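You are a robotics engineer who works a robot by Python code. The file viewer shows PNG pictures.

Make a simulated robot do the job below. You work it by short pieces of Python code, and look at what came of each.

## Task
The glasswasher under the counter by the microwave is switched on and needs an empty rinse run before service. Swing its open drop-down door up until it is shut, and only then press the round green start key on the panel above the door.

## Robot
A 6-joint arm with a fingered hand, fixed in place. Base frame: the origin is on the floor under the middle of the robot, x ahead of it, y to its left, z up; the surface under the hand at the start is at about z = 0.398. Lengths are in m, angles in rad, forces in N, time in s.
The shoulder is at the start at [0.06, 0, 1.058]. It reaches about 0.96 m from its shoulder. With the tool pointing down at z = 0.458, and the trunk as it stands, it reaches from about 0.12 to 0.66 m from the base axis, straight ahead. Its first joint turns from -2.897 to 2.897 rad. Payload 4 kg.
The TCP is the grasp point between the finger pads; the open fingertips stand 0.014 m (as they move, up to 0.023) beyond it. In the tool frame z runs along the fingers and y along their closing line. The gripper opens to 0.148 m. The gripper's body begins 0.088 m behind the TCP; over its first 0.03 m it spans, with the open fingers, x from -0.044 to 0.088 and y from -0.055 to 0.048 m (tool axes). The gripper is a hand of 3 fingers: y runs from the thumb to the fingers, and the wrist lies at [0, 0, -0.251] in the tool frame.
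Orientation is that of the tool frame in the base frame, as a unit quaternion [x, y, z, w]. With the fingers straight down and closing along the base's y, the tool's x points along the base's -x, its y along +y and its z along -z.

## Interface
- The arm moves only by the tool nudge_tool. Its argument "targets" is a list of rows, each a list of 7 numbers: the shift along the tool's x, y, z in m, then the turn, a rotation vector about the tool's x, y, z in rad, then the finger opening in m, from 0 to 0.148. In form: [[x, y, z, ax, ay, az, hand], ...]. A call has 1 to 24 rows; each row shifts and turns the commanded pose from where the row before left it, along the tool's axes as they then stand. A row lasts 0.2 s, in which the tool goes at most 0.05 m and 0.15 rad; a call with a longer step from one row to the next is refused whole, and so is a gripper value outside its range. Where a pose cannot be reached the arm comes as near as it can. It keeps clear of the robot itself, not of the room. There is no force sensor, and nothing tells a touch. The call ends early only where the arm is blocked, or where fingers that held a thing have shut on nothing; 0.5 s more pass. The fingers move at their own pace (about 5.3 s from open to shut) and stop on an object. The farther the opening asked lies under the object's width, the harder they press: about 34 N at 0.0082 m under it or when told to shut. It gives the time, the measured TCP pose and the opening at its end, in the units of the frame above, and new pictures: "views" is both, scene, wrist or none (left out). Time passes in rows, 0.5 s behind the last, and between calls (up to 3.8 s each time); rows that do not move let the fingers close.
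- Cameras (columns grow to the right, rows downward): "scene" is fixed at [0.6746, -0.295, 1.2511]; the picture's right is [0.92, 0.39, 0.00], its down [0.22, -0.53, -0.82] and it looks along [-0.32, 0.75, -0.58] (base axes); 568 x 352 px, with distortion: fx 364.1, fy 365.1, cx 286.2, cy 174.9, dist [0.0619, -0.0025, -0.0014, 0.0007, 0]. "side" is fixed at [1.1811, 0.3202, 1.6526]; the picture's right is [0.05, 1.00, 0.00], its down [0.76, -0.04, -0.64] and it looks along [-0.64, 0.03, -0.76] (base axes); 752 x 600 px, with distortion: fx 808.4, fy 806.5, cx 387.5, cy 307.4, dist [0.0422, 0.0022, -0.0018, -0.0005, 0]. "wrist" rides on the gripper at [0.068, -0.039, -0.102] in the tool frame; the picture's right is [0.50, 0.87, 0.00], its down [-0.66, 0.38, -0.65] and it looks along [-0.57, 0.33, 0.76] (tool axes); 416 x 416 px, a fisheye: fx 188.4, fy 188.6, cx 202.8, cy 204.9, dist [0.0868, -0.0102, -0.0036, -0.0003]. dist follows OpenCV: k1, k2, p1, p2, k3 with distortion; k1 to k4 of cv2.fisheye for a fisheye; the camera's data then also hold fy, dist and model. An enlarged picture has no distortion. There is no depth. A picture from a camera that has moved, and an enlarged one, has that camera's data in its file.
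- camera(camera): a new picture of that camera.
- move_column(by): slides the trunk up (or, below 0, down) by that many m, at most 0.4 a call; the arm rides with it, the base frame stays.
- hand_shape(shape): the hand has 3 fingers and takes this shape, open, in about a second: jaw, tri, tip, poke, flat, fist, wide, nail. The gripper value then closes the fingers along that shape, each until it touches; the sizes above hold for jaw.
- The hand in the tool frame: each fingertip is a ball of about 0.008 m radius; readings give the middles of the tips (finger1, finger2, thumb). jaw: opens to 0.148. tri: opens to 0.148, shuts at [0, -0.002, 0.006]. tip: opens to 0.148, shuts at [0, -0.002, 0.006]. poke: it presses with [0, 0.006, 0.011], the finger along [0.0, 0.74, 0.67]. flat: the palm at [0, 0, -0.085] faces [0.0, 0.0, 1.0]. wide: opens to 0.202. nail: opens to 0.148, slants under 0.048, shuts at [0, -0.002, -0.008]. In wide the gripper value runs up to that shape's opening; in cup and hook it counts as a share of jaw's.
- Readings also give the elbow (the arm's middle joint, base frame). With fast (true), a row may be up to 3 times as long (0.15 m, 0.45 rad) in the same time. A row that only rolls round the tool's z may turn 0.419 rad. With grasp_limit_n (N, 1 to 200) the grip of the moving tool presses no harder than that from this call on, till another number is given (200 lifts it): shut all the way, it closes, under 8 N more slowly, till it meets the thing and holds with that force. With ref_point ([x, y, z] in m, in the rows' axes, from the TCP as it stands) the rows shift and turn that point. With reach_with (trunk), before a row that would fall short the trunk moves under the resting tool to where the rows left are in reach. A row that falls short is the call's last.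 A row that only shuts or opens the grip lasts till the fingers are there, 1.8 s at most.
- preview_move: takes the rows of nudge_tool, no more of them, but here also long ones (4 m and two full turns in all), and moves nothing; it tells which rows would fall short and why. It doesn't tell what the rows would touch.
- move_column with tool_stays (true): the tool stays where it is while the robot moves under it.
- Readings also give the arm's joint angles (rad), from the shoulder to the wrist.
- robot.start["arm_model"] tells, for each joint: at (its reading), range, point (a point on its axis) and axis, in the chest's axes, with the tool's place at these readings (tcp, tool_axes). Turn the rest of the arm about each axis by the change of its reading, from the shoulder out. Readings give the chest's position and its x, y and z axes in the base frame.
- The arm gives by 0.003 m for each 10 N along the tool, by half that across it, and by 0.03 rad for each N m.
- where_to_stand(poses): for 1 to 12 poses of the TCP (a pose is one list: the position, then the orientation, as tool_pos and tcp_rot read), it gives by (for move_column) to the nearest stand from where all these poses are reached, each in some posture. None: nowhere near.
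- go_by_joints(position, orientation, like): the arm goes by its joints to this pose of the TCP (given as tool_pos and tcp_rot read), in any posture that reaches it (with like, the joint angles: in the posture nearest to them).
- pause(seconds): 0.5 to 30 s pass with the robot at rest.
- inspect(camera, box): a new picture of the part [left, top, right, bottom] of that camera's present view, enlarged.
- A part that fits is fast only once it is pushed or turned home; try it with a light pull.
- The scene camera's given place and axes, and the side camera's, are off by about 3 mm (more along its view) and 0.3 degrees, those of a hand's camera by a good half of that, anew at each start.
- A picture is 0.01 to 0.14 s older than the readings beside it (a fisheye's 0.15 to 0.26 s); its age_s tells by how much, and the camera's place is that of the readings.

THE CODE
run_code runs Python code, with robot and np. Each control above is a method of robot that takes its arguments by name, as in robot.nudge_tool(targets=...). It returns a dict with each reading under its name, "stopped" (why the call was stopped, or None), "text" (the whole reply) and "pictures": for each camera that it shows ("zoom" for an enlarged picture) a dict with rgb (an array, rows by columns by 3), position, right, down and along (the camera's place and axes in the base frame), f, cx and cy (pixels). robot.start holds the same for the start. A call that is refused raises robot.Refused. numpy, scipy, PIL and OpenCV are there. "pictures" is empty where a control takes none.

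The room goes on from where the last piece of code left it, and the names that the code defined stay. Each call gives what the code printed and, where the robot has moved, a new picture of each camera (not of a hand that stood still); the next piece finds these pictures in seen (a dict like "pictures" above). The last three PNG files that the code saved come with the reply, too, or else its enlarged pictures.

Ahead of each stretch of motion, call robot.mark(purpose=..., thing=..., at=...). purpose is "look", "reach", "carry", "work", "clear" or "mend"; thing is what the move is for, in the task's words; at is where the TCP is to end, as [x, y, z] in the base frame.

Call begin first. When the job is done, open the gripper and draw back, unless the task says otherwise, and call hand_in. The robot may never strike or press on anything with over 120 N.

Request:
begin()

```text
The code runs in /workdir/runs/start0.
clock: 0.0
tool_pos: [0.3246, 0.3961, 0.9182]
tcp_rot: [0.0, 1.0, -0.001, 0.0]
grip_width: 0.1479
shape: jaw
fingertips: [[0.0707, 0.0412, 0.006], [-0.0709, 0.0412, 0.0061], [-0.0002, -0.0824, 0.0064]]
joint angles: [-0.977, 0.545, 0.0, 1.85, -0.227, 0.869, -0.82]
elbow: [0.1915, 0.1954, 1.3717]
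trunk travel left (down, up): [-0.489, 0.101]
chest position: [-0.0006, 0.0021, 1.0581]
chest axes: [[1.0, 0.0004, -0.0001], [-0.0004, 1.0, -0.0013], [0.0001, 0.0013, 1.0]]
at 0 s; pictures: scene, wrist, side
```

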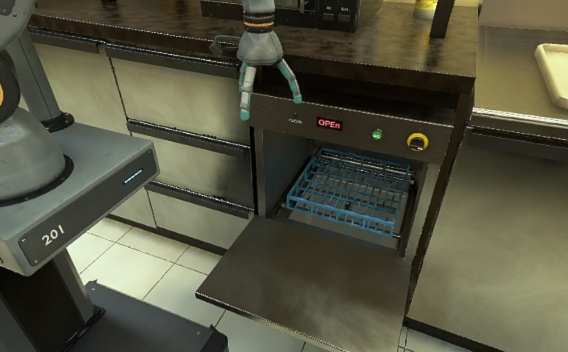

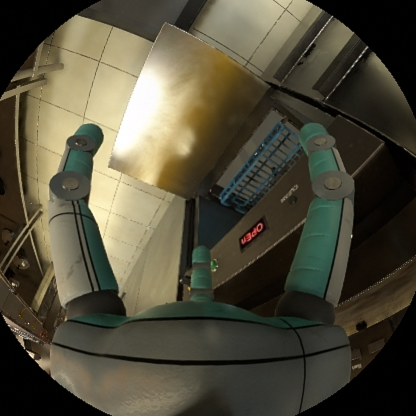

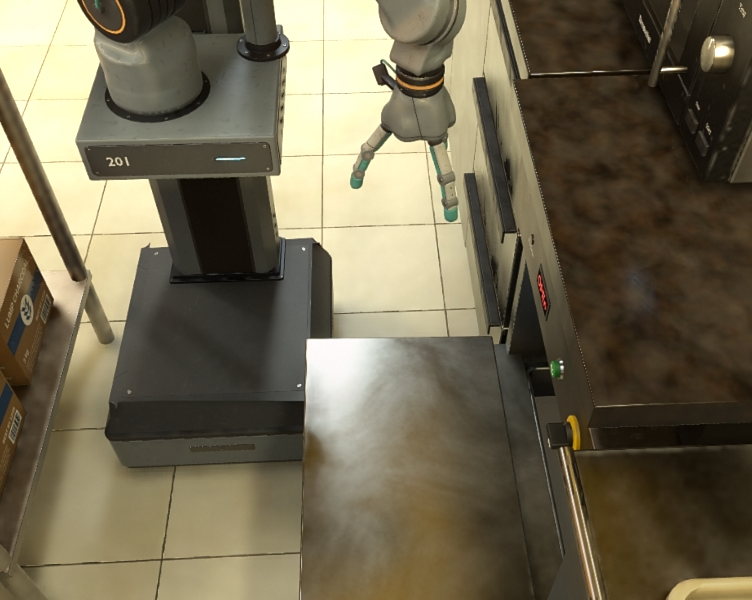

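```python
import json
print(robot.start.keys())
print(robot.start['arm_model'])
for k,v in robot.start['pictures'].items():
    print(k,{a:b for a,b in v.items() if a!='rgb'})
from PIL import Image
def save(p,name,s=1):
    im=Image.fromarray(p['rgb'])
    if s!=1: im=im.resize((int(im.width*s),int(im.height*s)),Image.LANCZOS)
    im.save(name)
r1=robot.inspect(camera='scene',box=[180,80,480,352])
r2=robot.inspect(camera='scene',box=[180,230,380,352])
r3=robot.inspect(camera='side',box=[280,200,680,600])
for r in (r1,r2,r3):
    print({a:b for a,b in r['pictures']['zoom'].items() if a!='rgb'}, r['pictures']['zoom']['rgb'].shape)
```

```text
dict_keys(['stopped', 'text', 'clock', 'tool_pos', 'tcp_rot', 'grip_width', 'shape', 'fingertips', 'joint angles', 'elbow', 'trunk travel left (down, up)', 'chest position', 'chest axes', 'pictures', 'arm_model'])
{'at': [-0.97826, 0.54507, 0.0, 1.85022, -0.22742, 0.86865, -0.821], 'range': [[-2.86234, 2.86234], [-1.46608, 2.05949], [0.0, 0.0], [0.03491, 2.56563], [-2.86234, 2.86234], [-2.86234, 2.86234], [-3.00197, 3.00197]], 'point': [[0.06, -0.0011, -0.1655], [0.0599, -0.0013, 0.0005], [0.094, 0.0491, 0.1012], [0.1915, 0.1936, 0.3166], [0.2447, 0.2728, 0.2689], [0.3252, 0.3924, 0.1134], [0.3252, 0.3925, 0.0434]], 'axis': [[0.0001, 0.0013, -1.0], [-0.8295, 0.5585, 0.0007], [0.0, 0.0, 0.0], [-0.8295, 0.5585, 0.0007], [0.3792, 0.5641, -0.7335], [-0.5902, 0.6346, -0.499], [-0.0001, 0.0018, -1.0]], 'slides': [False, False, False, False, False, False, False], 'tcp': [0.3251, 0.3929, -0.1373], 'tool_axes': [[-1.0, -0.0001, 0.0001], [-0.0001, 1.0, 0.0018], [-0.0001, 0.0018, -1.0]]}
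scene {'position': array([ 0.6746, -0.295 ,  1.2511]), 'right': array([0.9218, 0.3877, 0.    ]), 'down': array([ 0.2231, -0.5305, -0.8178]), 'along': array([-0.3171,  0.7538, -0.5755]), 'f': 364.1, 'cx': 286.2, 'cy': 174.9, 'fy': 365.1, 'dist': array([ 0.0619, -0.0025, -0.0014,  0.0007,  0.    ]), 'model': 'radial', 'age_s': 0.107}
wrist {'position': array([0.2554, 0.3562, 1.0202]), 'right': array([-0.5011,  0.8654, -0.0011]), 'down': array([0.6548, 0.3801, 0.6533]), 'along': array([ 0.5658,  0.3266, -0.7572]), 'f': 188.4, 'cx': 202.8, 'cy': 204.9, 'fy': 188.6, 'dist': array([ 0.0868, -0.0102, -0.0036, -0.0003]), 'model': 'fisheye', 'age_s': 0.234}
side {'position': array([1.1811, 0.3202, 1.6526]), 'right': array([0.0482, 0.9988, 0.    ]), 'down': array([ 0.7638, -0.0369, -0.6444]), 'along': array([-0.6436,  0.0311, -0.7647]), 'f': 808.4, 'cx': 387.5, 'cy': 307.4, 'fy': 806.5, 'dist': array([ 0.0422,  0.0022, -0.0018, -0.0005,  0.    ]), 'model': 'radial', 'age_s': 0.11}
{'position': array([ 0.6746, -0.295 ,  1.2511]), 'right': array([0.9218, 0.3877, 0.    ]), 'down': array([ 0.2231, -0.5305, -0.8178]), 'along': array([-0.3171,  0.7538, -0.5755]), 'f': 476.2, 'cx': 228.5, 'cy': 122.9, 'age_s': 0.107} (351, 568, 3)
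{'position': array([ 0.6746, -0.295 ,  1.2511]), 'right': array([0.9218, 0.3877, 0.    ]), 'down': array([ 0.2231, -0.5305, -0.8178]), 'along': array([-0.3171,  0.7538, -0.5755]), 'f': 1039.9, 'cx': 301.6, 'cy': -151.1, 'age_s': 0.107} (351, 568, 3)
{'position': array([1.1811, 0.3202, 1.6526]), 'right': array([0.0482, 0.9988, 0.    ]), 'down': array([ 0.7638, -0.0369, -0.6444]), 'along': array([-0.6436,  0.0311, -0.7647]), 'f': 1212.1, 'cx': 238.2, 'cy': 161.0, 'age_s': 0.11} (599, 752, 3)
at 0 s; pictures: 002_zoom.png, 003_zoom.png, 004_zoom.png
```

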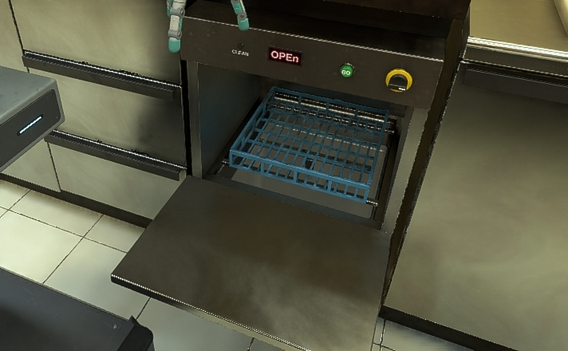

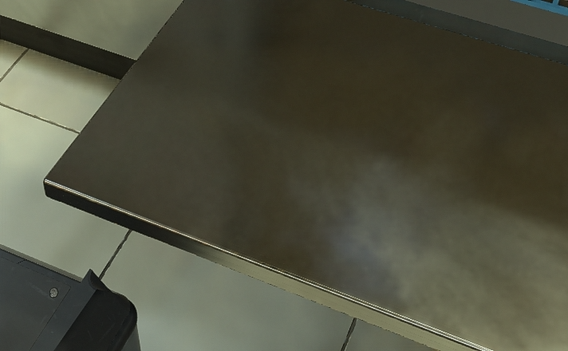

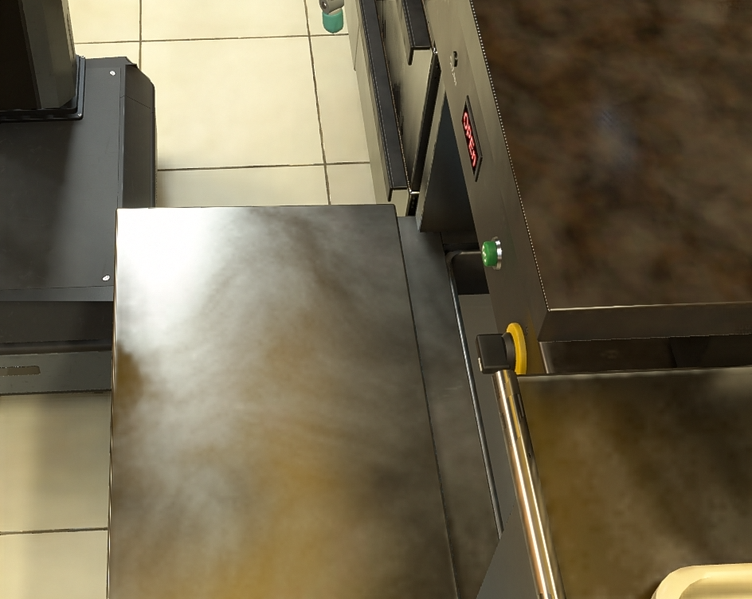

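```python
import cv2
def ray(p,u,v):
    if 'dist' in p:
        K=np.array([[p['f'],0,p['cx']],[0,p.get('fy',p['f']),p['cy']],[0,0,1.]])
        pt=np.array([[[u,v]]],float)
        if p.get('model')=='fisheye': xy=cv2.fisheye.undistortPoints(pt,K,np.array(p['dist']))[0,0]
        else: xy=cv2.undistortPoints(pt,K,np.array(p['dist']))[0,0]
    else: xy=[(u-p['cx'])/p['f'],(v-p['cy'])/p['f']]
    d=p['right']*xy[0]+p['down']*xy[1]+p['along']
    return np.array(p['position']),d/np.linalg.norm(d)
def tri(*rs):
    A=np.zeros((3,3));b=np.zeros(3)
    for o,d in rs:
        M=np.eye(3)-np.outer(d,d);A+=M;b+=M@o
    x=np.linalg.solve(A,b)
    return x,[float(np.linalg.norm(np.cross(x-o,d))) for o,d in rs]
def onplane(r,ax,val):
    o,d=r;return o+d*(val-o[ax])/d[ax]
def proj(p,X):
    X=np.atleast_2d(np.array(X,float))-p['position']
    c=np.stack([X@p['right'],X@p['down'],X@p['along']],1)
    K=np.array([[p['f'],0,p['cx']],[0,p.get('fy',p['f']),p['cy']],[0,0,1.]])
    if p.get('model')=='fisheye': return cv2.fisheye.projectPoints(c[None],np.zeros(3),np.zeros(3),K,np.array(p['dist']))[0][0]
    return cv2.projectPoints(c,np.zeros(3),np.zeros(3),K,np.array(p.get('dist',np.zeros(5))))[0][:,0]
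P0=robot.start['pictures']
def Z(c,b):
    return robot.inspect(camera=c,box=b)['pictures']['zoom']
za=Z('scene',[340,105,440,167])
zb=Z('side',[500,330,625,430])
zc=Z('wrist',[90,10,300,220])
zs=[r['pictures']['zoom'] for r in (r1,r2,r3)]
print(tri(ray(zs[1],44,180),ray(zs[2],117,208)))
```

```text
(array([0.18745478, 0.20825662, 0.38822825]), [0.0023380361264070462, 0.002338036126407001])
at 0 s; pictures: 005_zoom.png, 006_zoom.png, 007_zoom.png
```

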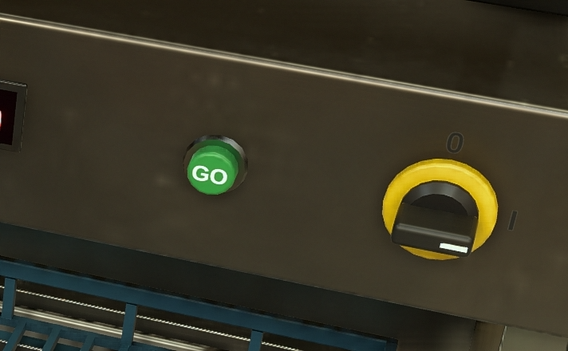

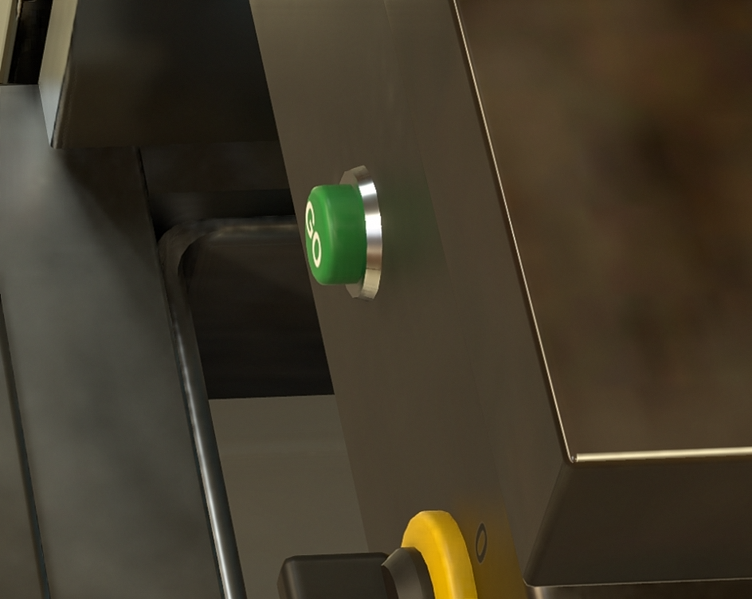

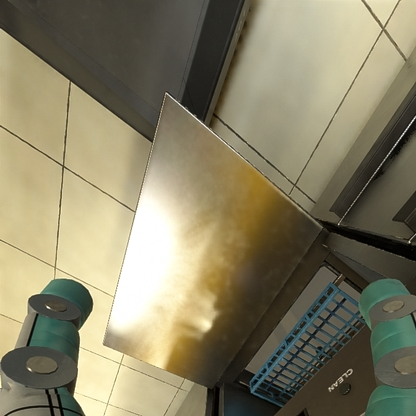

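```python
print('key',tri(ray(za,210,175),ray(zb,313,235)))
print('corner',tri(ray(zs[1],44,180),ray(zs[2],117,208),ray(zc,166,93)))
print('corner far', onplane(ray(zc,103,344),2,0.392))
print('hinge corner', onplane(ray(zs[2],394,205),2,0.392),onplane(ray(zs[2],457,598),2,0.392), onplane(ray(zs[2],109,598),2,0.392))
zd=Z('scene',[220,170,340,245])
ze=Z('side',[450,280,600,400])
zf=Z('scene',[230,80,350,155])
```

```text
key (array([0.56734658, 0.56656861, 0.78540355]), [0.0008445032687220616, 0.0008445032687219613])
corner (array([0.19417304, 0.20399363, 0.39799099]), [0.003391972411353291, 0.00540497779085461, 0.003877022691979363])
corner far [0.73982771 0.19777729 0.392     ]
hinge corner [0.20588383 0.57315991 0.392     ] [0.7265305  0.57066073 0.392     ] [0.7090337  0.20809231 0.392     ]
at 0 s; pictures: 008_zoom.png, 009_zoom.png, 010_zoom.png
```

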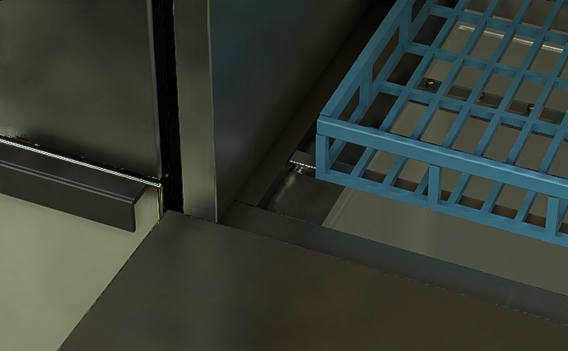

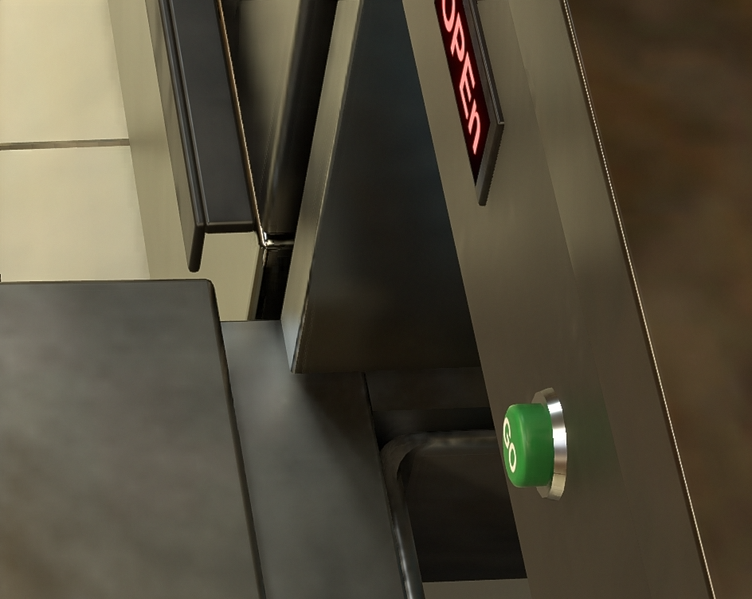

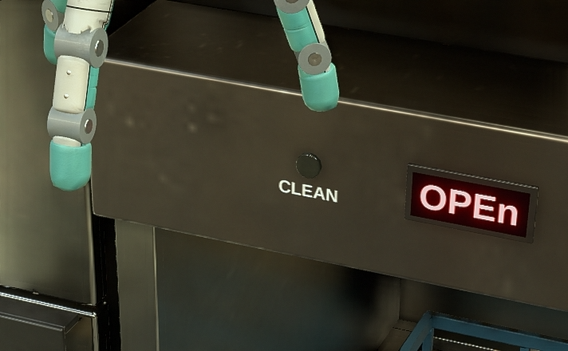

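```python
print('door hinge corner',tri(ray(zd,166,210),ray(ze,211,280)))
print('jamb foot inner',tri(ray(zd,217,223),ray(ze,294,371)))
print('panel top right', tri(ray(zb,572,459),ray(zs[0],442,63)))
print('panel bot right', tri(ray(zb,526,583),ray(zs[0],430,109)))
print('display corner', tri(ray(ze,484,205),ray(zf,533,243)), tri(ray(ze,501,123),ray(zf,538,187)))
for y in (0.575,0.58,0.585):
    print(y,'panel bottom left',onplane(ray(zf,93,214),1,y),'top',onplane(ray(zf,108,60),1,y))
for z in (0.388,0.395):
    a=onplane(ray(zs[1],44,180),2,z); print(a, onplane(ray(zs[1],46,196),1,a[1]))
    a=onplane(ray(zs[1],300,282),2,z); print(a, onplane(ray(zs[1],300,302),1,a[1]))
zg=Z('scene',[185,275,265,325])
zh=Z('scene',[270,130,440,270])
zi=Z('wrist',[190,90,330,240])
```

```text
door hinge corner (array([0.18567955, 0.57878899, 0.37181512]), [0.002556645555704135, 0.0025566455557041196])
jamb foot inner (array([0.21148922, 0.6121561 , 0.34103477]), [0.0014665285688677742, 0.0014665285688676916])
panel top right (array([0.71104427, 0.56942506, 0.86220411]), [0.029740794072013958, 0.029740794072014073])
panel bot right (array([0.70152973, 0.57220712, 0.77475242]), [0.04583338887187467, 0.04583338887187474])
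display corner (array([0.47558116, 0.57782674, 0.77268878]), [0.0006847178644829667, 0.0006847178644828675]) (array([0.475523  , 0.57710983, 0.80870423]), [0.0009020220940667679, 0.0009020220940667401])
0.575 panel bottom left [0.1876771  0.575      0.73531491] top [0.20487558 0.575      0.84281688]
0.58 panel bottom left [0.18487869 0.58       0.73235062] top [0.20217601 0.58       0.84047042]
0.585 panel bottom left [0.18208028 0.585      0.72938634] top [0.19947645 0.585      0.83812397]
[0.18474298 0.20976801 0.388     ] [0.18265434 0.20976801 0.36151105]
[0.46205067 0.20646667 0.388     ] [0.46201824 0.20646667 0.35602375]
[0.18871586 0.20567419 0.395     ] [0.18664417 0.20567419 0.36872588]
[0.4637745  0.20239963 0.395     ] [0.46374234 0.20239963 0.36328309]
at 0 s; pictures: 011_zoom.png, 012_zoom.png, 013_zoom.png
```

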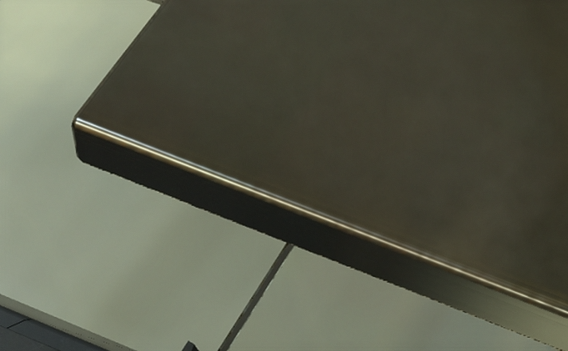

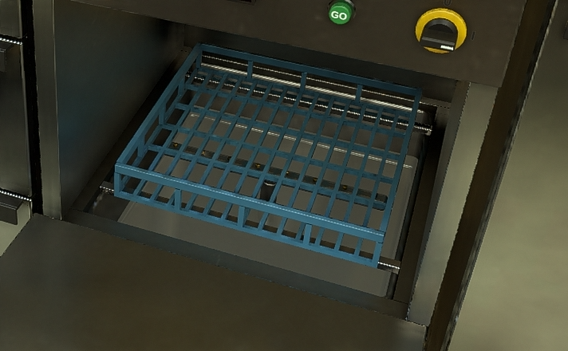

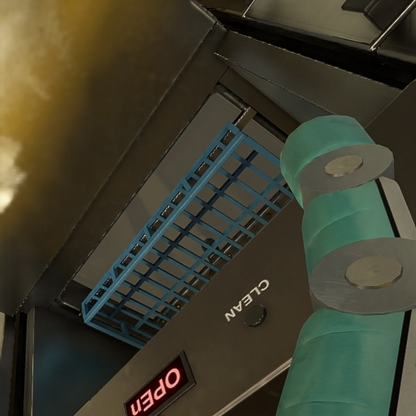

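```python
print('rack front top left',tri(ray(zh,116,166),ray(zi,243,135)))
print('rack front top right',tri(ray(zh,384,235),ray(zi,84,321)))
print('rack front bot left',tri(ray(zh,115,195),ray(zi,230,124)))
def br(p,name,g=0.55,s=1.5):
    a=(255*(p['rgb']/255.)**g); a=np.clip((a-a.min())*255/(np.percentile(a,99)-a.min()),0,255).astype(np.uint8)
    im=Image.fromarray(a); im=im.resize((int(im.width*s),int(im.height*s)),Image.LANCZOS); im.save(name)
zj=Z('scene',[230,190,320,246]); br(zj,'a.png',s=2)
zk=Z('wrist',[245,60,305,120]); br(zk,'b.png',s=2)
zl=Z('scene',[360,225,450,281]); br(zl,'c.png',s=2)
```

```text
rack front top left (array([0.27032635, 0.68141357, 0.41240453]), [0.00124818191787308, 0.0012481819178731736])
rack front top right (array([0.65632621, 0.67762304, 0.41619328]), [0.0003030566667490107, 0.00030305666674914706])
rack front bot left (array([0.26964469, 0.68210881, 0.35664256]), [0.0023609659902588684, 0.002360965990258818])
at 0 s; pictures: a.png, b.png, c.png
```

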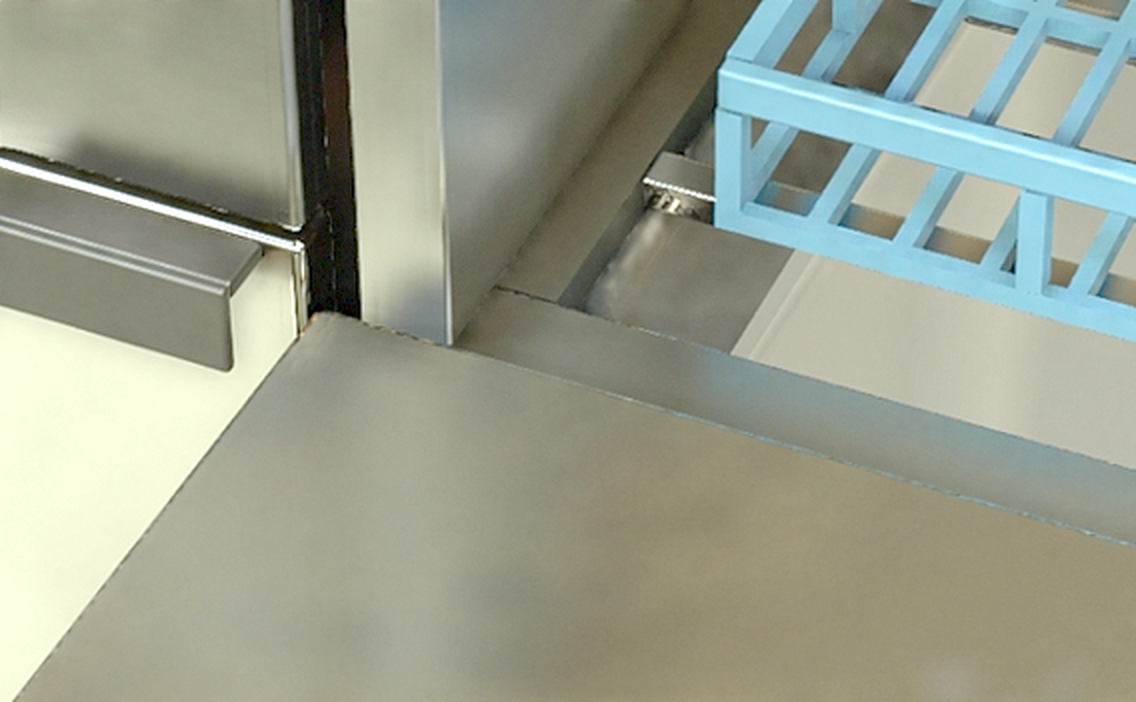

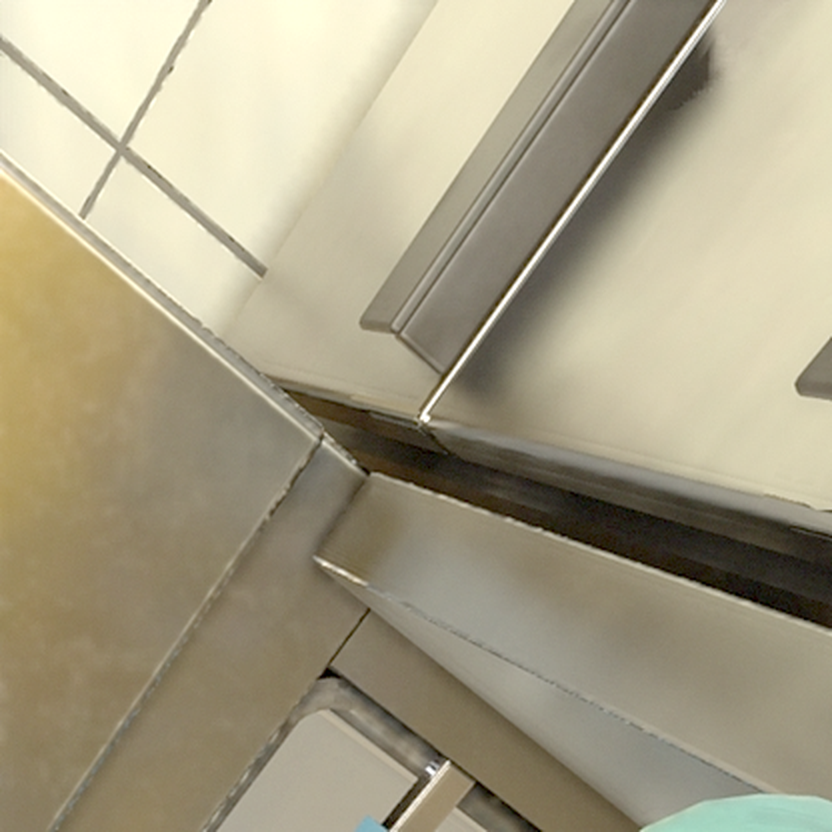

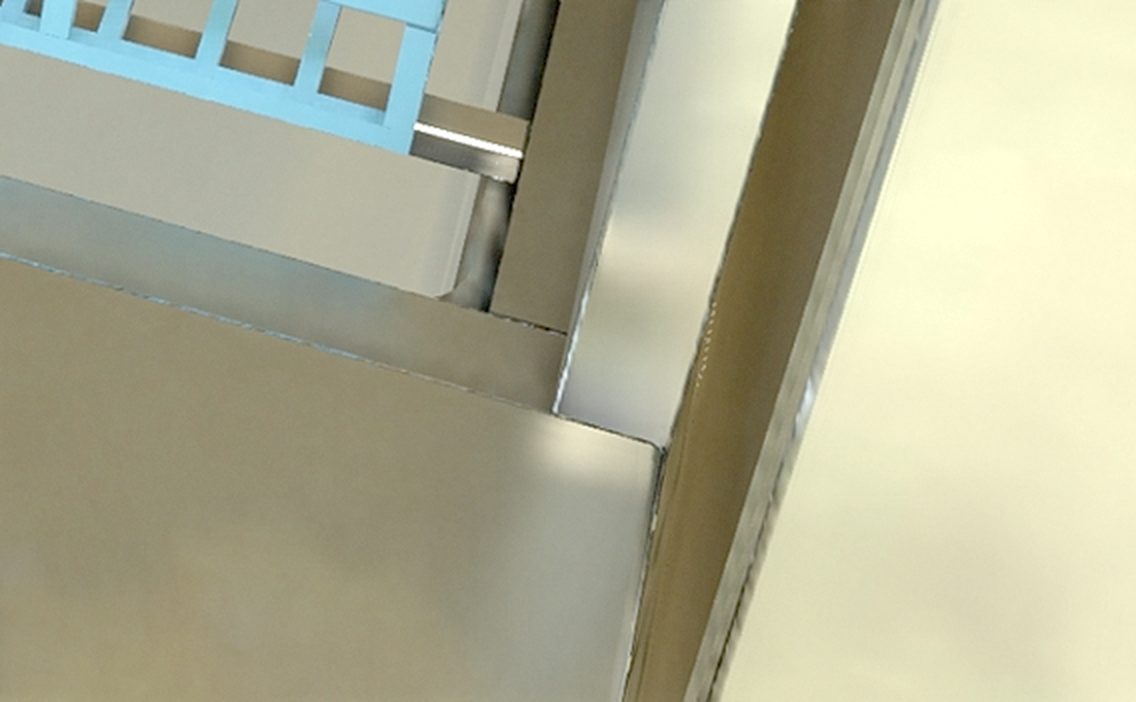

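```python
print('hinge corner',tri(ray(zj,316/2,312/2),ray(ze,211,280)),tri(ray(zj,316/2,312/2),ray(ze,211,280),ray(zk,324/2,434/2)),tri(ray(zj,316/2,312/2),ray(zk,324/2,434/2)))
print('jamb foot',tri(ray(ze,294,371),ray(zk,315/2,559/2)))
print('sill back',tri(ray(ze,365,373),ray(zk,369/2,609/2),ray(zj,497/2,287/2)))
print('free corner',tri(ray(zg,75,120),ray(zs[2],117,208)),tri(ray(zg,75,120),ray(zc,166,93)))
for z in (0.37,0.375,0.38): print(onplane(ray(zl,663/2,447/2),2,z))
a=onplane(ray(zg,75,120),2,0.39);print(a,onplane(ray(zg,78,160),1,a[1]))
print(robot.start['text'])
```

```text
hinge corner (array([0.18609995, 0.57867968, 0.37224213]), [0.0024843631175042544, 0.0024843631175041174]) (array([0.19074632, 0.57344773, 0.37729925]), [0.003986807865931649, 0.004029675242929959, 0.004267762173603009]) (array([0.19295133, 0.5651516 , 0.38838707]), [0.0007489155396757304, 0.000748915539675659])
jamb foot (array([0.21658506, 0.60783354, 0.34354328]), [0.0032576808073023133, 0.0032576808073024248])
sill back (array([0.21725594, 0.63604881, 0.34564065]), [0.003534550240005877, 0.00407468932328179, 0.0035406793654412156])
free corner (array([0.18781614, 0.20825251, 0.3884734 ]), [0.0022007608221905704, 0.002200760822190669]) (array([0.194764 , 0.2010418, 0.4035484]), [0.0008550691609157294, 0.0008550691609157386])
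[0.73365372 0.58259111 0.37      ]
[0.73331861 0.57761102 0.375     ]
[0.7329835  0.57263094 0.38      ]
[0.18625209 0.20865756 0.39      ] [0.18311995 0.20865756 0.36294818]
clock: 0.0
tool_pos: [0.3246, 0.3961, 0.9182]
tcp_rot: [0.0, 1.0, -0.001, 0.0]
grip_width: 0.1479
shape: jaw
fingertips: [[0.0707, 0.0412, 0.006], [-0.0709, 0.0412, 0.0061], [-0.0002, -0.0824, 0.0064]]
joint angles: [-0.977, 0.545, 0.0, 1.85, -0.227, 0.869, -0.82]
elbow: [0.1915, 0.1954, 1.3717]
trunk travel left (down, up): [-0.489, 0.101]
chest position: [-0.0006, 0.0021, 1.0581]
chest axes: [[1.0, 0.0004, -0.0001], [-0.0004, 1.0, -0.0013], [0.0001, 0.0013, 1.0]]
at 0 s; pictures: none, as the robot has not moved
```

```python
from scipy.spatial.transform import Rotation as Rot, Slerp
from scipy.optimize import least_squares
print('base screw',tri(ray(zs[1],53,292),ray(zs[2],106,278)))
print('base front bottom',onplane(ray(P0['side'],125,466),2,0.03),onplane(ray(P0['side'],108,438),2,0.15))
print('shelf foot',onplane(ray(P0['side'],105,340),2,0.0),onplane(ray(P0['side'],28,590),2,0.0))
R0=Rot.from_quat([0,1,0,0])
def Rp(down_deg,yaw=0):
    return Rot.from_euler('z',yaw,degrees=True)*Rot.from_euler('x',90-down_deg,degrees=True)*R0
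def pose(p,R): return [float(a) for a in list(p)+list(R.as_quat())]
ps=[pose([0.46,0.14,0.31],Rp(10)),pose([0.46,0.23,0.31],Rp(10)),pose([0.46,0.31,0.55],Rp(15)),pose([0.46,0.57,0.65],Rp(15)),pose([0.567,0.56,0.785],Rp(40))]
print(robot.where_to_stand(poses=ps))
AM=robot.start['arm_model']
def fk(q):
    T=np.eye(4);pts=[]
    for i in range(7):
        a=np.array(AM['axis'][i]);p=np.array(AM['point'][i])
        pts.append(T[:3,:3]@p+T[:3,3])
        if np.linalg.norm(a)<.5: continue
        R=Rot.from_rotvec(a/np.linalg.norm(a)*(q[i]-AM['at'][i])).as_matrix()
        M=np.eye(4);M[:3,:3]=R;M[:3,3]=p-R@p;T=T@M
    return T[:3,:3]@np.array(AM['tcp'])+T[:3,3],T[:3,:3]@np.array(AM['tool_axes']).T,np.array(pts)
def ik(p,R,q0,cz):
    def f(q):
        a,b,_=fk(q);return np.r_[a+[0,0.002,cz]-p,0.3*(Rot.from_matrix(b)*R.inv()).as_rotvec(),q[2]]
    s=least_squares(f,q0);return s.x,np.linalg.norm(s.fun)
for dz in (-0.18,-0.25):
    q=np.array(robot.start['joint angles']);pp=np.array([0.3246,0.3961,0.9182+dz]);RR=R0
    for P in ps:
        R1=Rot.from_quat(P[3:]);sl=Slerp([0,1],Rot.concatenate([RR,R1]))
        for t in np.linspace(0.1,1,10):
            q,e=ik(pp+(np.array(P[:3])-pp)*t,sl(t),q,1.058+dz)
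        pp=np.array(P[:3]);RR=R1
        print(dz,q.round(2),round(e,4),(fk(q)[2][[3,5]]+[0,0,1.058+dz]).round(2).tolist())
```

```text
base screw (array([0.19163904, 0.18150421, 0.23537425]), [0.003228633471833846, 0.0032286334718338765])
base front bottom [ 0.25291606 -0.2235656   0.03      ] [ 0.25213436 -0.230057    0.15      ]
shelf foot [-0.13445035 -0.34333289  0.        ] [ 0.51201136 -0.38258379  0.        ]
{'stopped': None, 'text': 'by: -0.3', 'by': -0.3, 'pictures': {}}
-0.18 [ 0.26  2.08 -0.    0.89  0.75  1.73 -3.51] 0.0 [[0.37, -0.09, 0.65], [0.46, -0.11, 0.35]]
-0.18 [ 0.05  2.07 -0.    0.96  1.    1.68 -3.53] 0.0 [[0.39, -0.02, 0.66], [0.46, -0.02, 0.35]]
-0.18 [-0.17  1.35 -0.    1.87  1.29  1.57 -3.68] 0.0 [[0.45, 0.06, 0.93], [0.46, 0.07, 0.61]]
-0.18 [-0.69  1.17 -0.    1.62  1.79  1.3  -3.21] 0.0 [[0.35, 0.24, 1.0], [0.46, 0.33, 0.71]]
-0.18 [-0.63  0.95 -0.    1.17  0.87  0.9  -1.92] 0.0 [[0.34, 0.2, 1.08], [0.57, 0.37, 0.95]]
-0.25 [ 0.26  1.85  0.    1.26  0.79  1.68 -3.62] 0.0 [[0.41, -0.1, 0.66], [0.46, -0.11, 0.35]]
-0.25 [ 0.05  1.85 -0.    1.31  1.02  1.67 -3.66] 0.0 [[0.43, -0.02, 0.67], [0.46, -0.02, 0.35]]
-0.25 [-0.17  1.17  0.    2.    1.28  1.56 -3.63] 0.0 [[0.43, 0.06, 0.93], [0.46, 0.07, 0.61]]
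-0.25 [-0.69  1.02  0.    1.7   1.77  1.25 -3.11] 0.0 [[0.33, 0.22, 0.98], [0.46, 0.33, 0.71]]
-0.25 [-0.63  0.87 -0.    1.1   0.71  0.99 -1.77] 0.0 [[0.32, 0.19, 1.03], [0.57, 0.37, 0.95]]
at 0 s; pictures: scene, wrist, side
```

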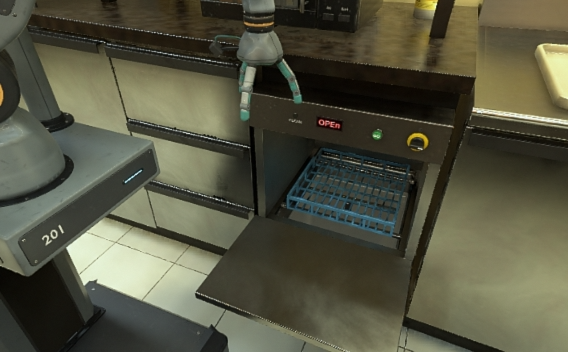

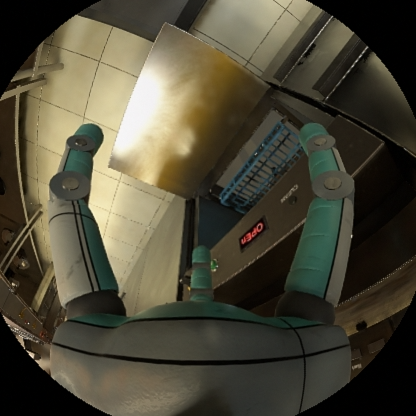

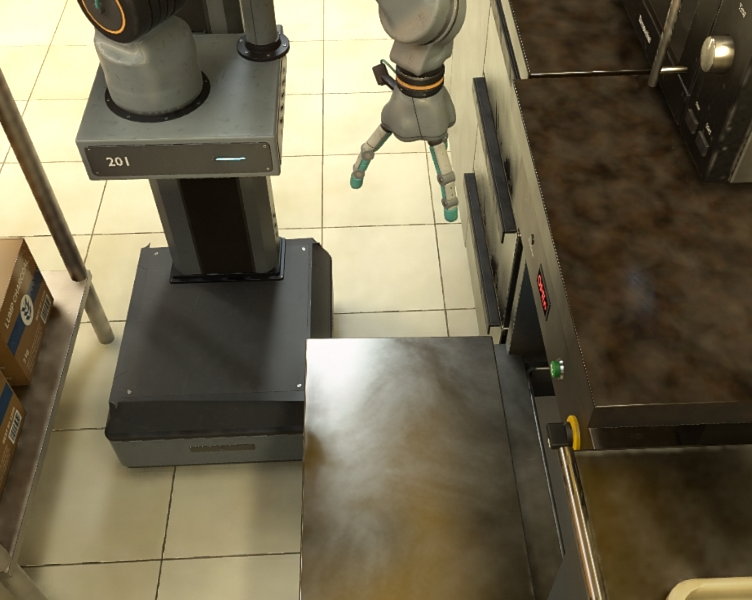

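```python
def RH(down,roll=120,yaw=0): return Rp(down,yaw)*Rot.from_euler('z',roll,degrees=True)
TIPS=np.array(robot.start['fingertips'])
def bez(C,t):
    C=[np.array(c,float) for c in C]
    while len(C)>1: C=[a+(b-a)*t for a,b in zip(C[:-1],C[1:])]
    return C[0]
def ease(n,ramp=0.2):
    t=(np.arange(n)+.5)/n; v=np.minimum(1,np.minimum(t,1-t)/ramp); return np.cumsum(v)/v.sum()
def rows_for(p0,Ra,path,g=0.148):
    rows=[];p=np.array(p0,float);R=Ra
    for p1,R1 in path:
        rows.append([float(a) for a in list(R.inv().apply(np.array(p1)-p))+list((R.inv()*R1).as_rotvec())]+[g]);p=np.array(p1,float);R=R1
    return rows
def boxd(p,lo,hi): return np.linalg.norm(np.maximum(0,np.maximum(np.array(lo)-p,p-np.array(hi))),axis=-1)
def approach(p0,Ra):
    sl=Slerp([0,1],Rot.concatenate([Ra,RH(10)]))
    return [(bez([p0,[0.44,0.22,0.60],[0.46,0.09,0.48],[0.46,0.15,0.30]],t),sl(min(t,1))) for t in ease(22)]
p0=[0.3246,0.3961,0.618]
path=approach(p0,R0)
q=np.array(robot.start['joint angles'])
for p,R in path:
    q,e=ik(p,R,q,0.758)
    print(p.round(3),q.round(2),round(e,4),(fk(q)[2][[3,5]]+[0,0,0.758]).round(2).tolist(),boxd(p+R.apply(TIPS),[0.185,0.2,0.3],[0.74,0.58,0.4]).min().round(3))
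rw=np.array(rows_for(p0,R0,path));print(np.linalg.norm(rw[:,:3],axis=1).max(),np.linalg.norm(rw[:,3:6],axis=1).max())
print(p+R.apply(TIPS),p+R.apply([0.068,-0.039,-0.102]))
print(robot.where_to_stand(poses=[pose([0.46,0.15,0.30],RH(10)),pose([0.46,0.23,0.28],RH(10)),pose([0.46,0.31,0.55],RH(15)),pose([0.46,0.57,0.65],RH(15)),pose([0.567,0.56,0.785],RH(5,90))]))
```

```text
[0.327 0.393 0.618] [-0.97  0.55  0.    1.85 -0.21  0.86 -0.83] 0.0 [[0.19, 0.19, 1.07], [0.33, 0.39, 0.87]] 0.211
[0.333 0.383 0.616] [-0.93  0.54  0.    1.87 -0.16  0.85 -0.87] 0.0 [[0.2, 0.19, 1.07], [0.34, 0.38, 0.87]] 0.208
[0.344 0.366 0.614] [-0.86  0.54 -0.    1.89 -0.08  0.85 -0.94] 0.0 [[0.21, 0.18, 1.08], [0.36, 0.35, 0.86]] 0.204
[0.357 0.343 0.609] [-0.76  0.54  0.    1.92  0.03  0.85 -1.04] 0.0 [[0.23, 0.16, 1.08], [0.39, 0.32, 0.86]] 0.195
[0.373 0.316 0.602] [-0.65  0.56 -0.    1.94  0.15  0.87 -1.17] 0.0 [[0.25, 0.14, 1.07], [0.42, 0.27, 0.84]] 0.183
[0.387 0.29  0.592] [-0.53  0.59  0.    1.95  0.24  0.91 -1.28] 0.0 [[0.27, 0.13, 1.06], [0.45, 0.23, 0.83]] 0.168
[0.399 0.265 0.581] [-0.43  0.63  0.    1.95  0.32  0.96 -1.38] 0.0 [[0.3, 0.11, 1.05], [0.48, 0.19, 0.81]] 0.152
[0.41  0.242 0.568] [-0.33  0.69 -0.    1.94  0.38  1.01 -1.46] 0.0 [[0.32, 0.09, 1.04], [0.5, 0.15, 0.78]] 0.133
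[0.42  0.221 0.554] [-0.24  0.75 -0.    1.93  0.42  1.07 -1.52] 0.0 [[0.35, 0.07, 1.02], [0.52, 0.11, 0.76]] 0.113
[0.428 0.202 0.538] [-0.15  0.82  0.    1.9   0.46  1.13 -1.56] 0.0 [[0.37, 0.05, 1.0], [0.53, 0.07, 0.73]] 0.091
[0.436 0.185 0.52 ] [-0.08  0.9   0.    1.87  0.48  1.19 -1.6 ] 0.0 [[0.39, 0.02, 0.97], [0.54, 0.03, 0.7]] 0.072
[0.442 0.17  0.5  ] [-0.01  0.98  0.    1.84  0.51  1.25 -1.62] 0.0 [[0.41, 0.0, 0.94], [0.54, 0.0, 0.66]] 0.06
[0.447 0.157 0.479] [ 0.05  1.07  0.    1.8   0.53  1.31 -1.63] 0.0 [[0.42, -0.02, 0.91], [0.54, -0.03, 0.62]] 0.06
[0.451 0.147 0.457] [ 0.1   1.16 -0.    1.75  0.56  1.37 -1.64] 0.0 [[0.43, -0.04, 0.88], [0.54, -0.05, 0.59]] 0.069
[0.454 0.14  0.433] [ 0.15  1.25  0.    1.71  0.59  1.42 -1.64] 0.0 [[0.44, -0.06, 0.85], [0.53, -0.07, 0.55]] 0.077
[0.456 0.136 0.408] [ 0.19  1.35  0.    1.66  0.63  1.47 -1.63] 0.0 [[0.44, -0.07, 0.81], [0.52, -0.09, 0.5]] 0.064
[0.458 0.135 0.382] [ 0.21  1.45  0.    1.6   0.67  1.52 -1.62] 0.0 [[0.44, -0.08, 0.77], [0.51, -0.1, 0.46]] 0.043
[0.459 0.137 0.354] [ 0.23  1.55  0.    1.55  0.72  1.57 -1.61] 0.0 [[0.44, -0.09, 0.73], [0.49, -0.1, 0.42]] 0.034
[0.46  0.141 0.331] [ 0.24  1.63  0.    1.49  0.76  1.61 -1.59] 0.0 [[0.44, -0.09, 0.7], [0.48, -0.1, 0.39]] 0.037
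[0.46  0.146 0.314] [ 0.24  1.69  0.    1.46  0.8   1.64 -1.58] 0.0 [[0.43, -0.09, 0.67], [0.47, -0.1, 0.36]] 0.037
[0.46  0.149 0.303] [ 0.24  1.73 -0.    1.43  0.82  1.66 -1.57] 0.0 [[0.43, -0.09, 0.66], [0.46, -0.1, 0.35]] 0.037
[0.46 0.15 0.3 ] [ 0.24  1.74 -0.    1.42  0.83  1.67 -1.57] 0.0 [[0.43, -0.09, 0.66], [0.46, -0.1, 0.34]] 0.037
0.03245781811737517 0.13355706864923236
[[0.53103025 0.16296382 0.33896888]
 [0.46023025 0.14176797 0.21818533]
 [0.38853951 0.163427   0.33929216]] [0.46022501 0.06316184 0.39491093]
{'stopped': None, 'text': 'by: -0.4', 'by': -0.4, 'pictures': {}}
at 0 s; pictures: scene, wrist, side
```

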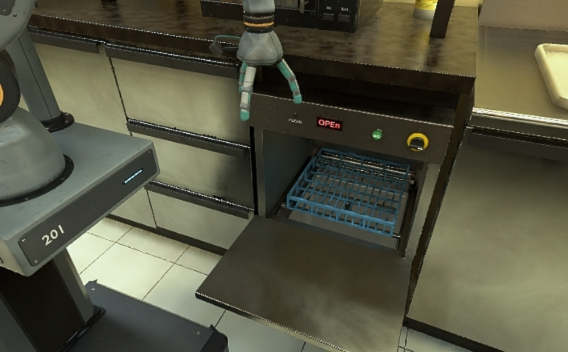

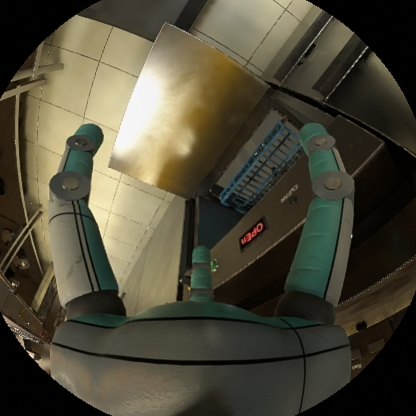

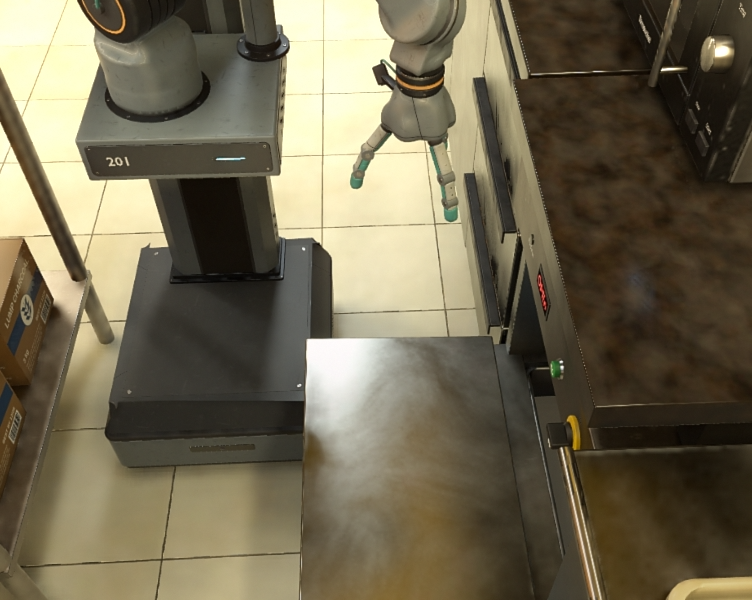

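```python
for P in [pose([0.46,0.15,0.30],RH(10)),pose([0.46,0.23,0.30],RH(10)),pose([0.46,0.23,0.28],RH(10)),pose([0.46,0.31,0.55],RH(15)),pose([0.46,0.57,0.65],RH(15)),pose([0.567,0.56,0.785],RH(5,90)),pose([0.567,0.56,0.785],RH(0,120))]:
    print(np.round(P,2),robot.where_to_stand(poses=[P])['by'])
s=robot.start
print(robot.preview_move(targets=rows_for(s['tool_pos'],R0,[(np.array(p)+[0,0,0.3],R) for p,R in path]))['text'])
```

```text
[ 0.46  0.15  0.3   0.66  0.38  0.32 -0.56] -0.4
[ 0.46  0.23  0.3   0.66  0.38  0.32 -0.56] -0.4
[ 0.46  0.23  0.28  0.66  0.38  0.32 -0.56] -0.4
[ 0.46  0.31  0.55  0.69  0.4   0.3  -0.53] -0.1
[ 0.46  0.57  0.65  0.69  0.4   0.3  -0.53] -0.1
[ 0.57  0.56  0.78  0.52  0.52  0.48 -0.48] -0.2
[ 0.57  0.56  0.78  0.61  0.35  0.35 -0.61] -0.2
every row is in reach
fingertips at the last pose, as now bent (base frame): [[0.532, 0.161, 0.64], [0.461, 0.14, 0.519], [0.39, 0.161, 0.64]]
at 0 s; pictures: scene, wrist, side
```

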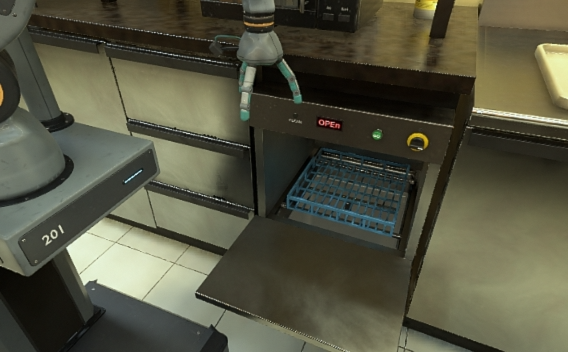

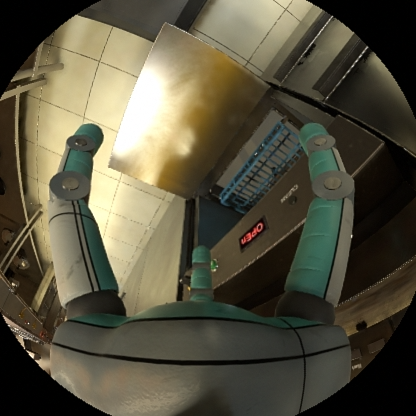

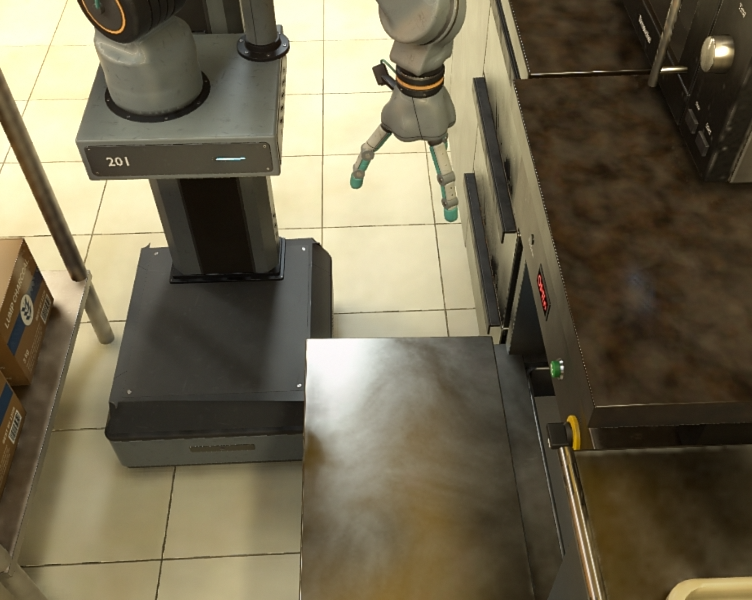

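```python
robot.mark(purpose='reach',thing='glasswasher door',at=[0.46,0.15,0.30])
s=robot.move_column(by=-0.3); print(s['text'])
Rn=Rot.from_quat(s['tcp_rot'])
path=approach(s['tool_pos'],Rn)
rows=rows_for(s['tool_pos'],Rn,path)
pv=robot.preview_move(targets=rows)['text'];print(pv)
if pv.startswith('every row'):
    s=robot.nudge_tool(targets=rows); print(s['text'])
```

```text
clock: 4.1
tool_pos: [0.3258, 0.3948, 0.6206]
tcp_rot: [0.0, 1.0, -0.002, 0.0]
grip_width: 0.1479
shape: jaw
fingertips: [[0.0707, 0.0412, 0.006], [-0.0709, 0.0412, 0.0061], [-0.0002, -0.0824, 0.0064]]
joint angles: [-0.977, 0.543, 0.0, 1.848, -0.23, 0.874, -0.824]
elbow: [0.1924, 0.1939, 1.0754]
trunk travel left (down, up): [-0.189, 0.401]
chest position: [-0.0006, 0.0015, 0.7552]
chest axes: [[1.0, 0.0, -0.0001], [0.0, 1.0, -0.0013], [0.0001, 0.0013, 1.0]]
every row is in reach
fingertips at the last pose, as now bent (base frame): [[0.531, 0.163, 0.337], [0.459, 0.143, 0.216], [0.388, 0.163, 0.337]]
clock: 10.0
tool_pos: [0.4589, 0.1511, 0.2975]
tcp_rot: [0.663, 0.384, 0.323, -0.556]
grip_width: 0.1479
shape: jaw
fingertips: [[0.0707, 0.0412, 0.006], [-0.0709, 0.0412, 0.0061], [-0.0002, -0.0824, 0.0064]]
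joint angles: [0.236, 1.74, 0.0, 1.426, 0.84, 1.665, -1.578]
elbow: [0.4286, -0.0863, 0.656]
joints allow a turn about the tool's z of: [4.538, -1.396]
trunk travel left (down, up): [-0.189, 0.401]
chest position: [0.0004, -0.0005, 0.7576]
chest axes: [[1.0, 0.0, -0.0007], [0.0, 1.0, -0.0002], [0.0007, 0.0002, 1.0]]
at 10 s; pictures: scene, wrist, side
```

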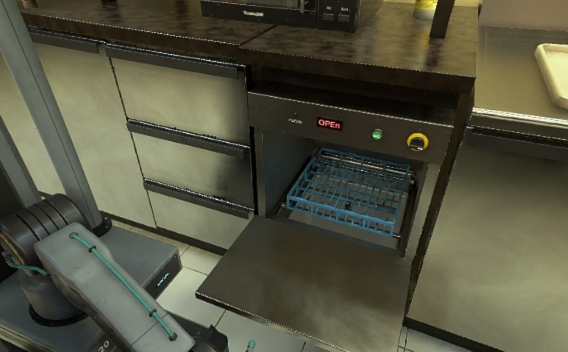

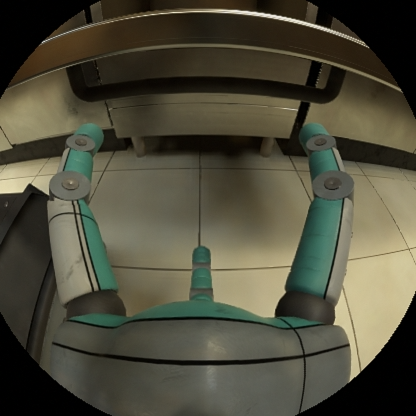

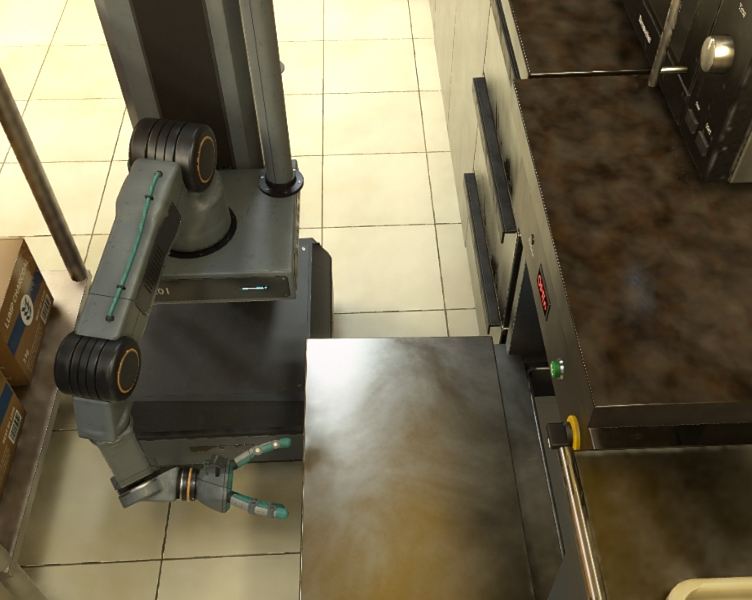

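```python
W1=seen['wrist']
print({a:b for a,b in W1.items() if a!='rgb'})
w1=Z('wrist',[140,0,270,130]); br(w1,'a.png',s=2)
w2=Z('wrist',[40,20,150,130]); br(w2,'b.png',s=2)
br(W1,'c.png',s=2.5)
for v in (11,14,43,50,80,93):
    o,d=ray(W1,205,v); print(v,onplane((o,d),1,0.205).round(4),'slope',d[2]/d[1])
```

```text
{'position': array([0.4593, 0.0639, 0.3929]), 'right': array([ 1.    , -0.0014,  0.0032]), 'down': array([ 0.001 , -0.7742, -0.6329]), 'along': array([ 0.0034,  0.6329, -0.7742]), 'f': 188.4, 'cx': 202.8, 'cy': 204.9, 'fy': 188.6, 'dist': array([ 0.0868, -0.0102, -0.0036, -0.0003]), 'model': 'fisheye', 'age_s': 0.232}
11 [0.4608 0.205  0.4037] slope 0.07688427503983261
14 [0.4608 0.205  0.4018] slope 0.06326992072723613
43 [0.4609 0.205  0.3831] slope -0.06965023709318861
50 [0.461  0.205  0.3784] slope -0.10249321558612004
80 [0.4611 0.205  0.3577] slope -0.24975345227298548
93 [0.4612 0.205  0.348 ] slope -0.31822038025704336
at 10 s; pictures: a.png, b.png, c.png
```

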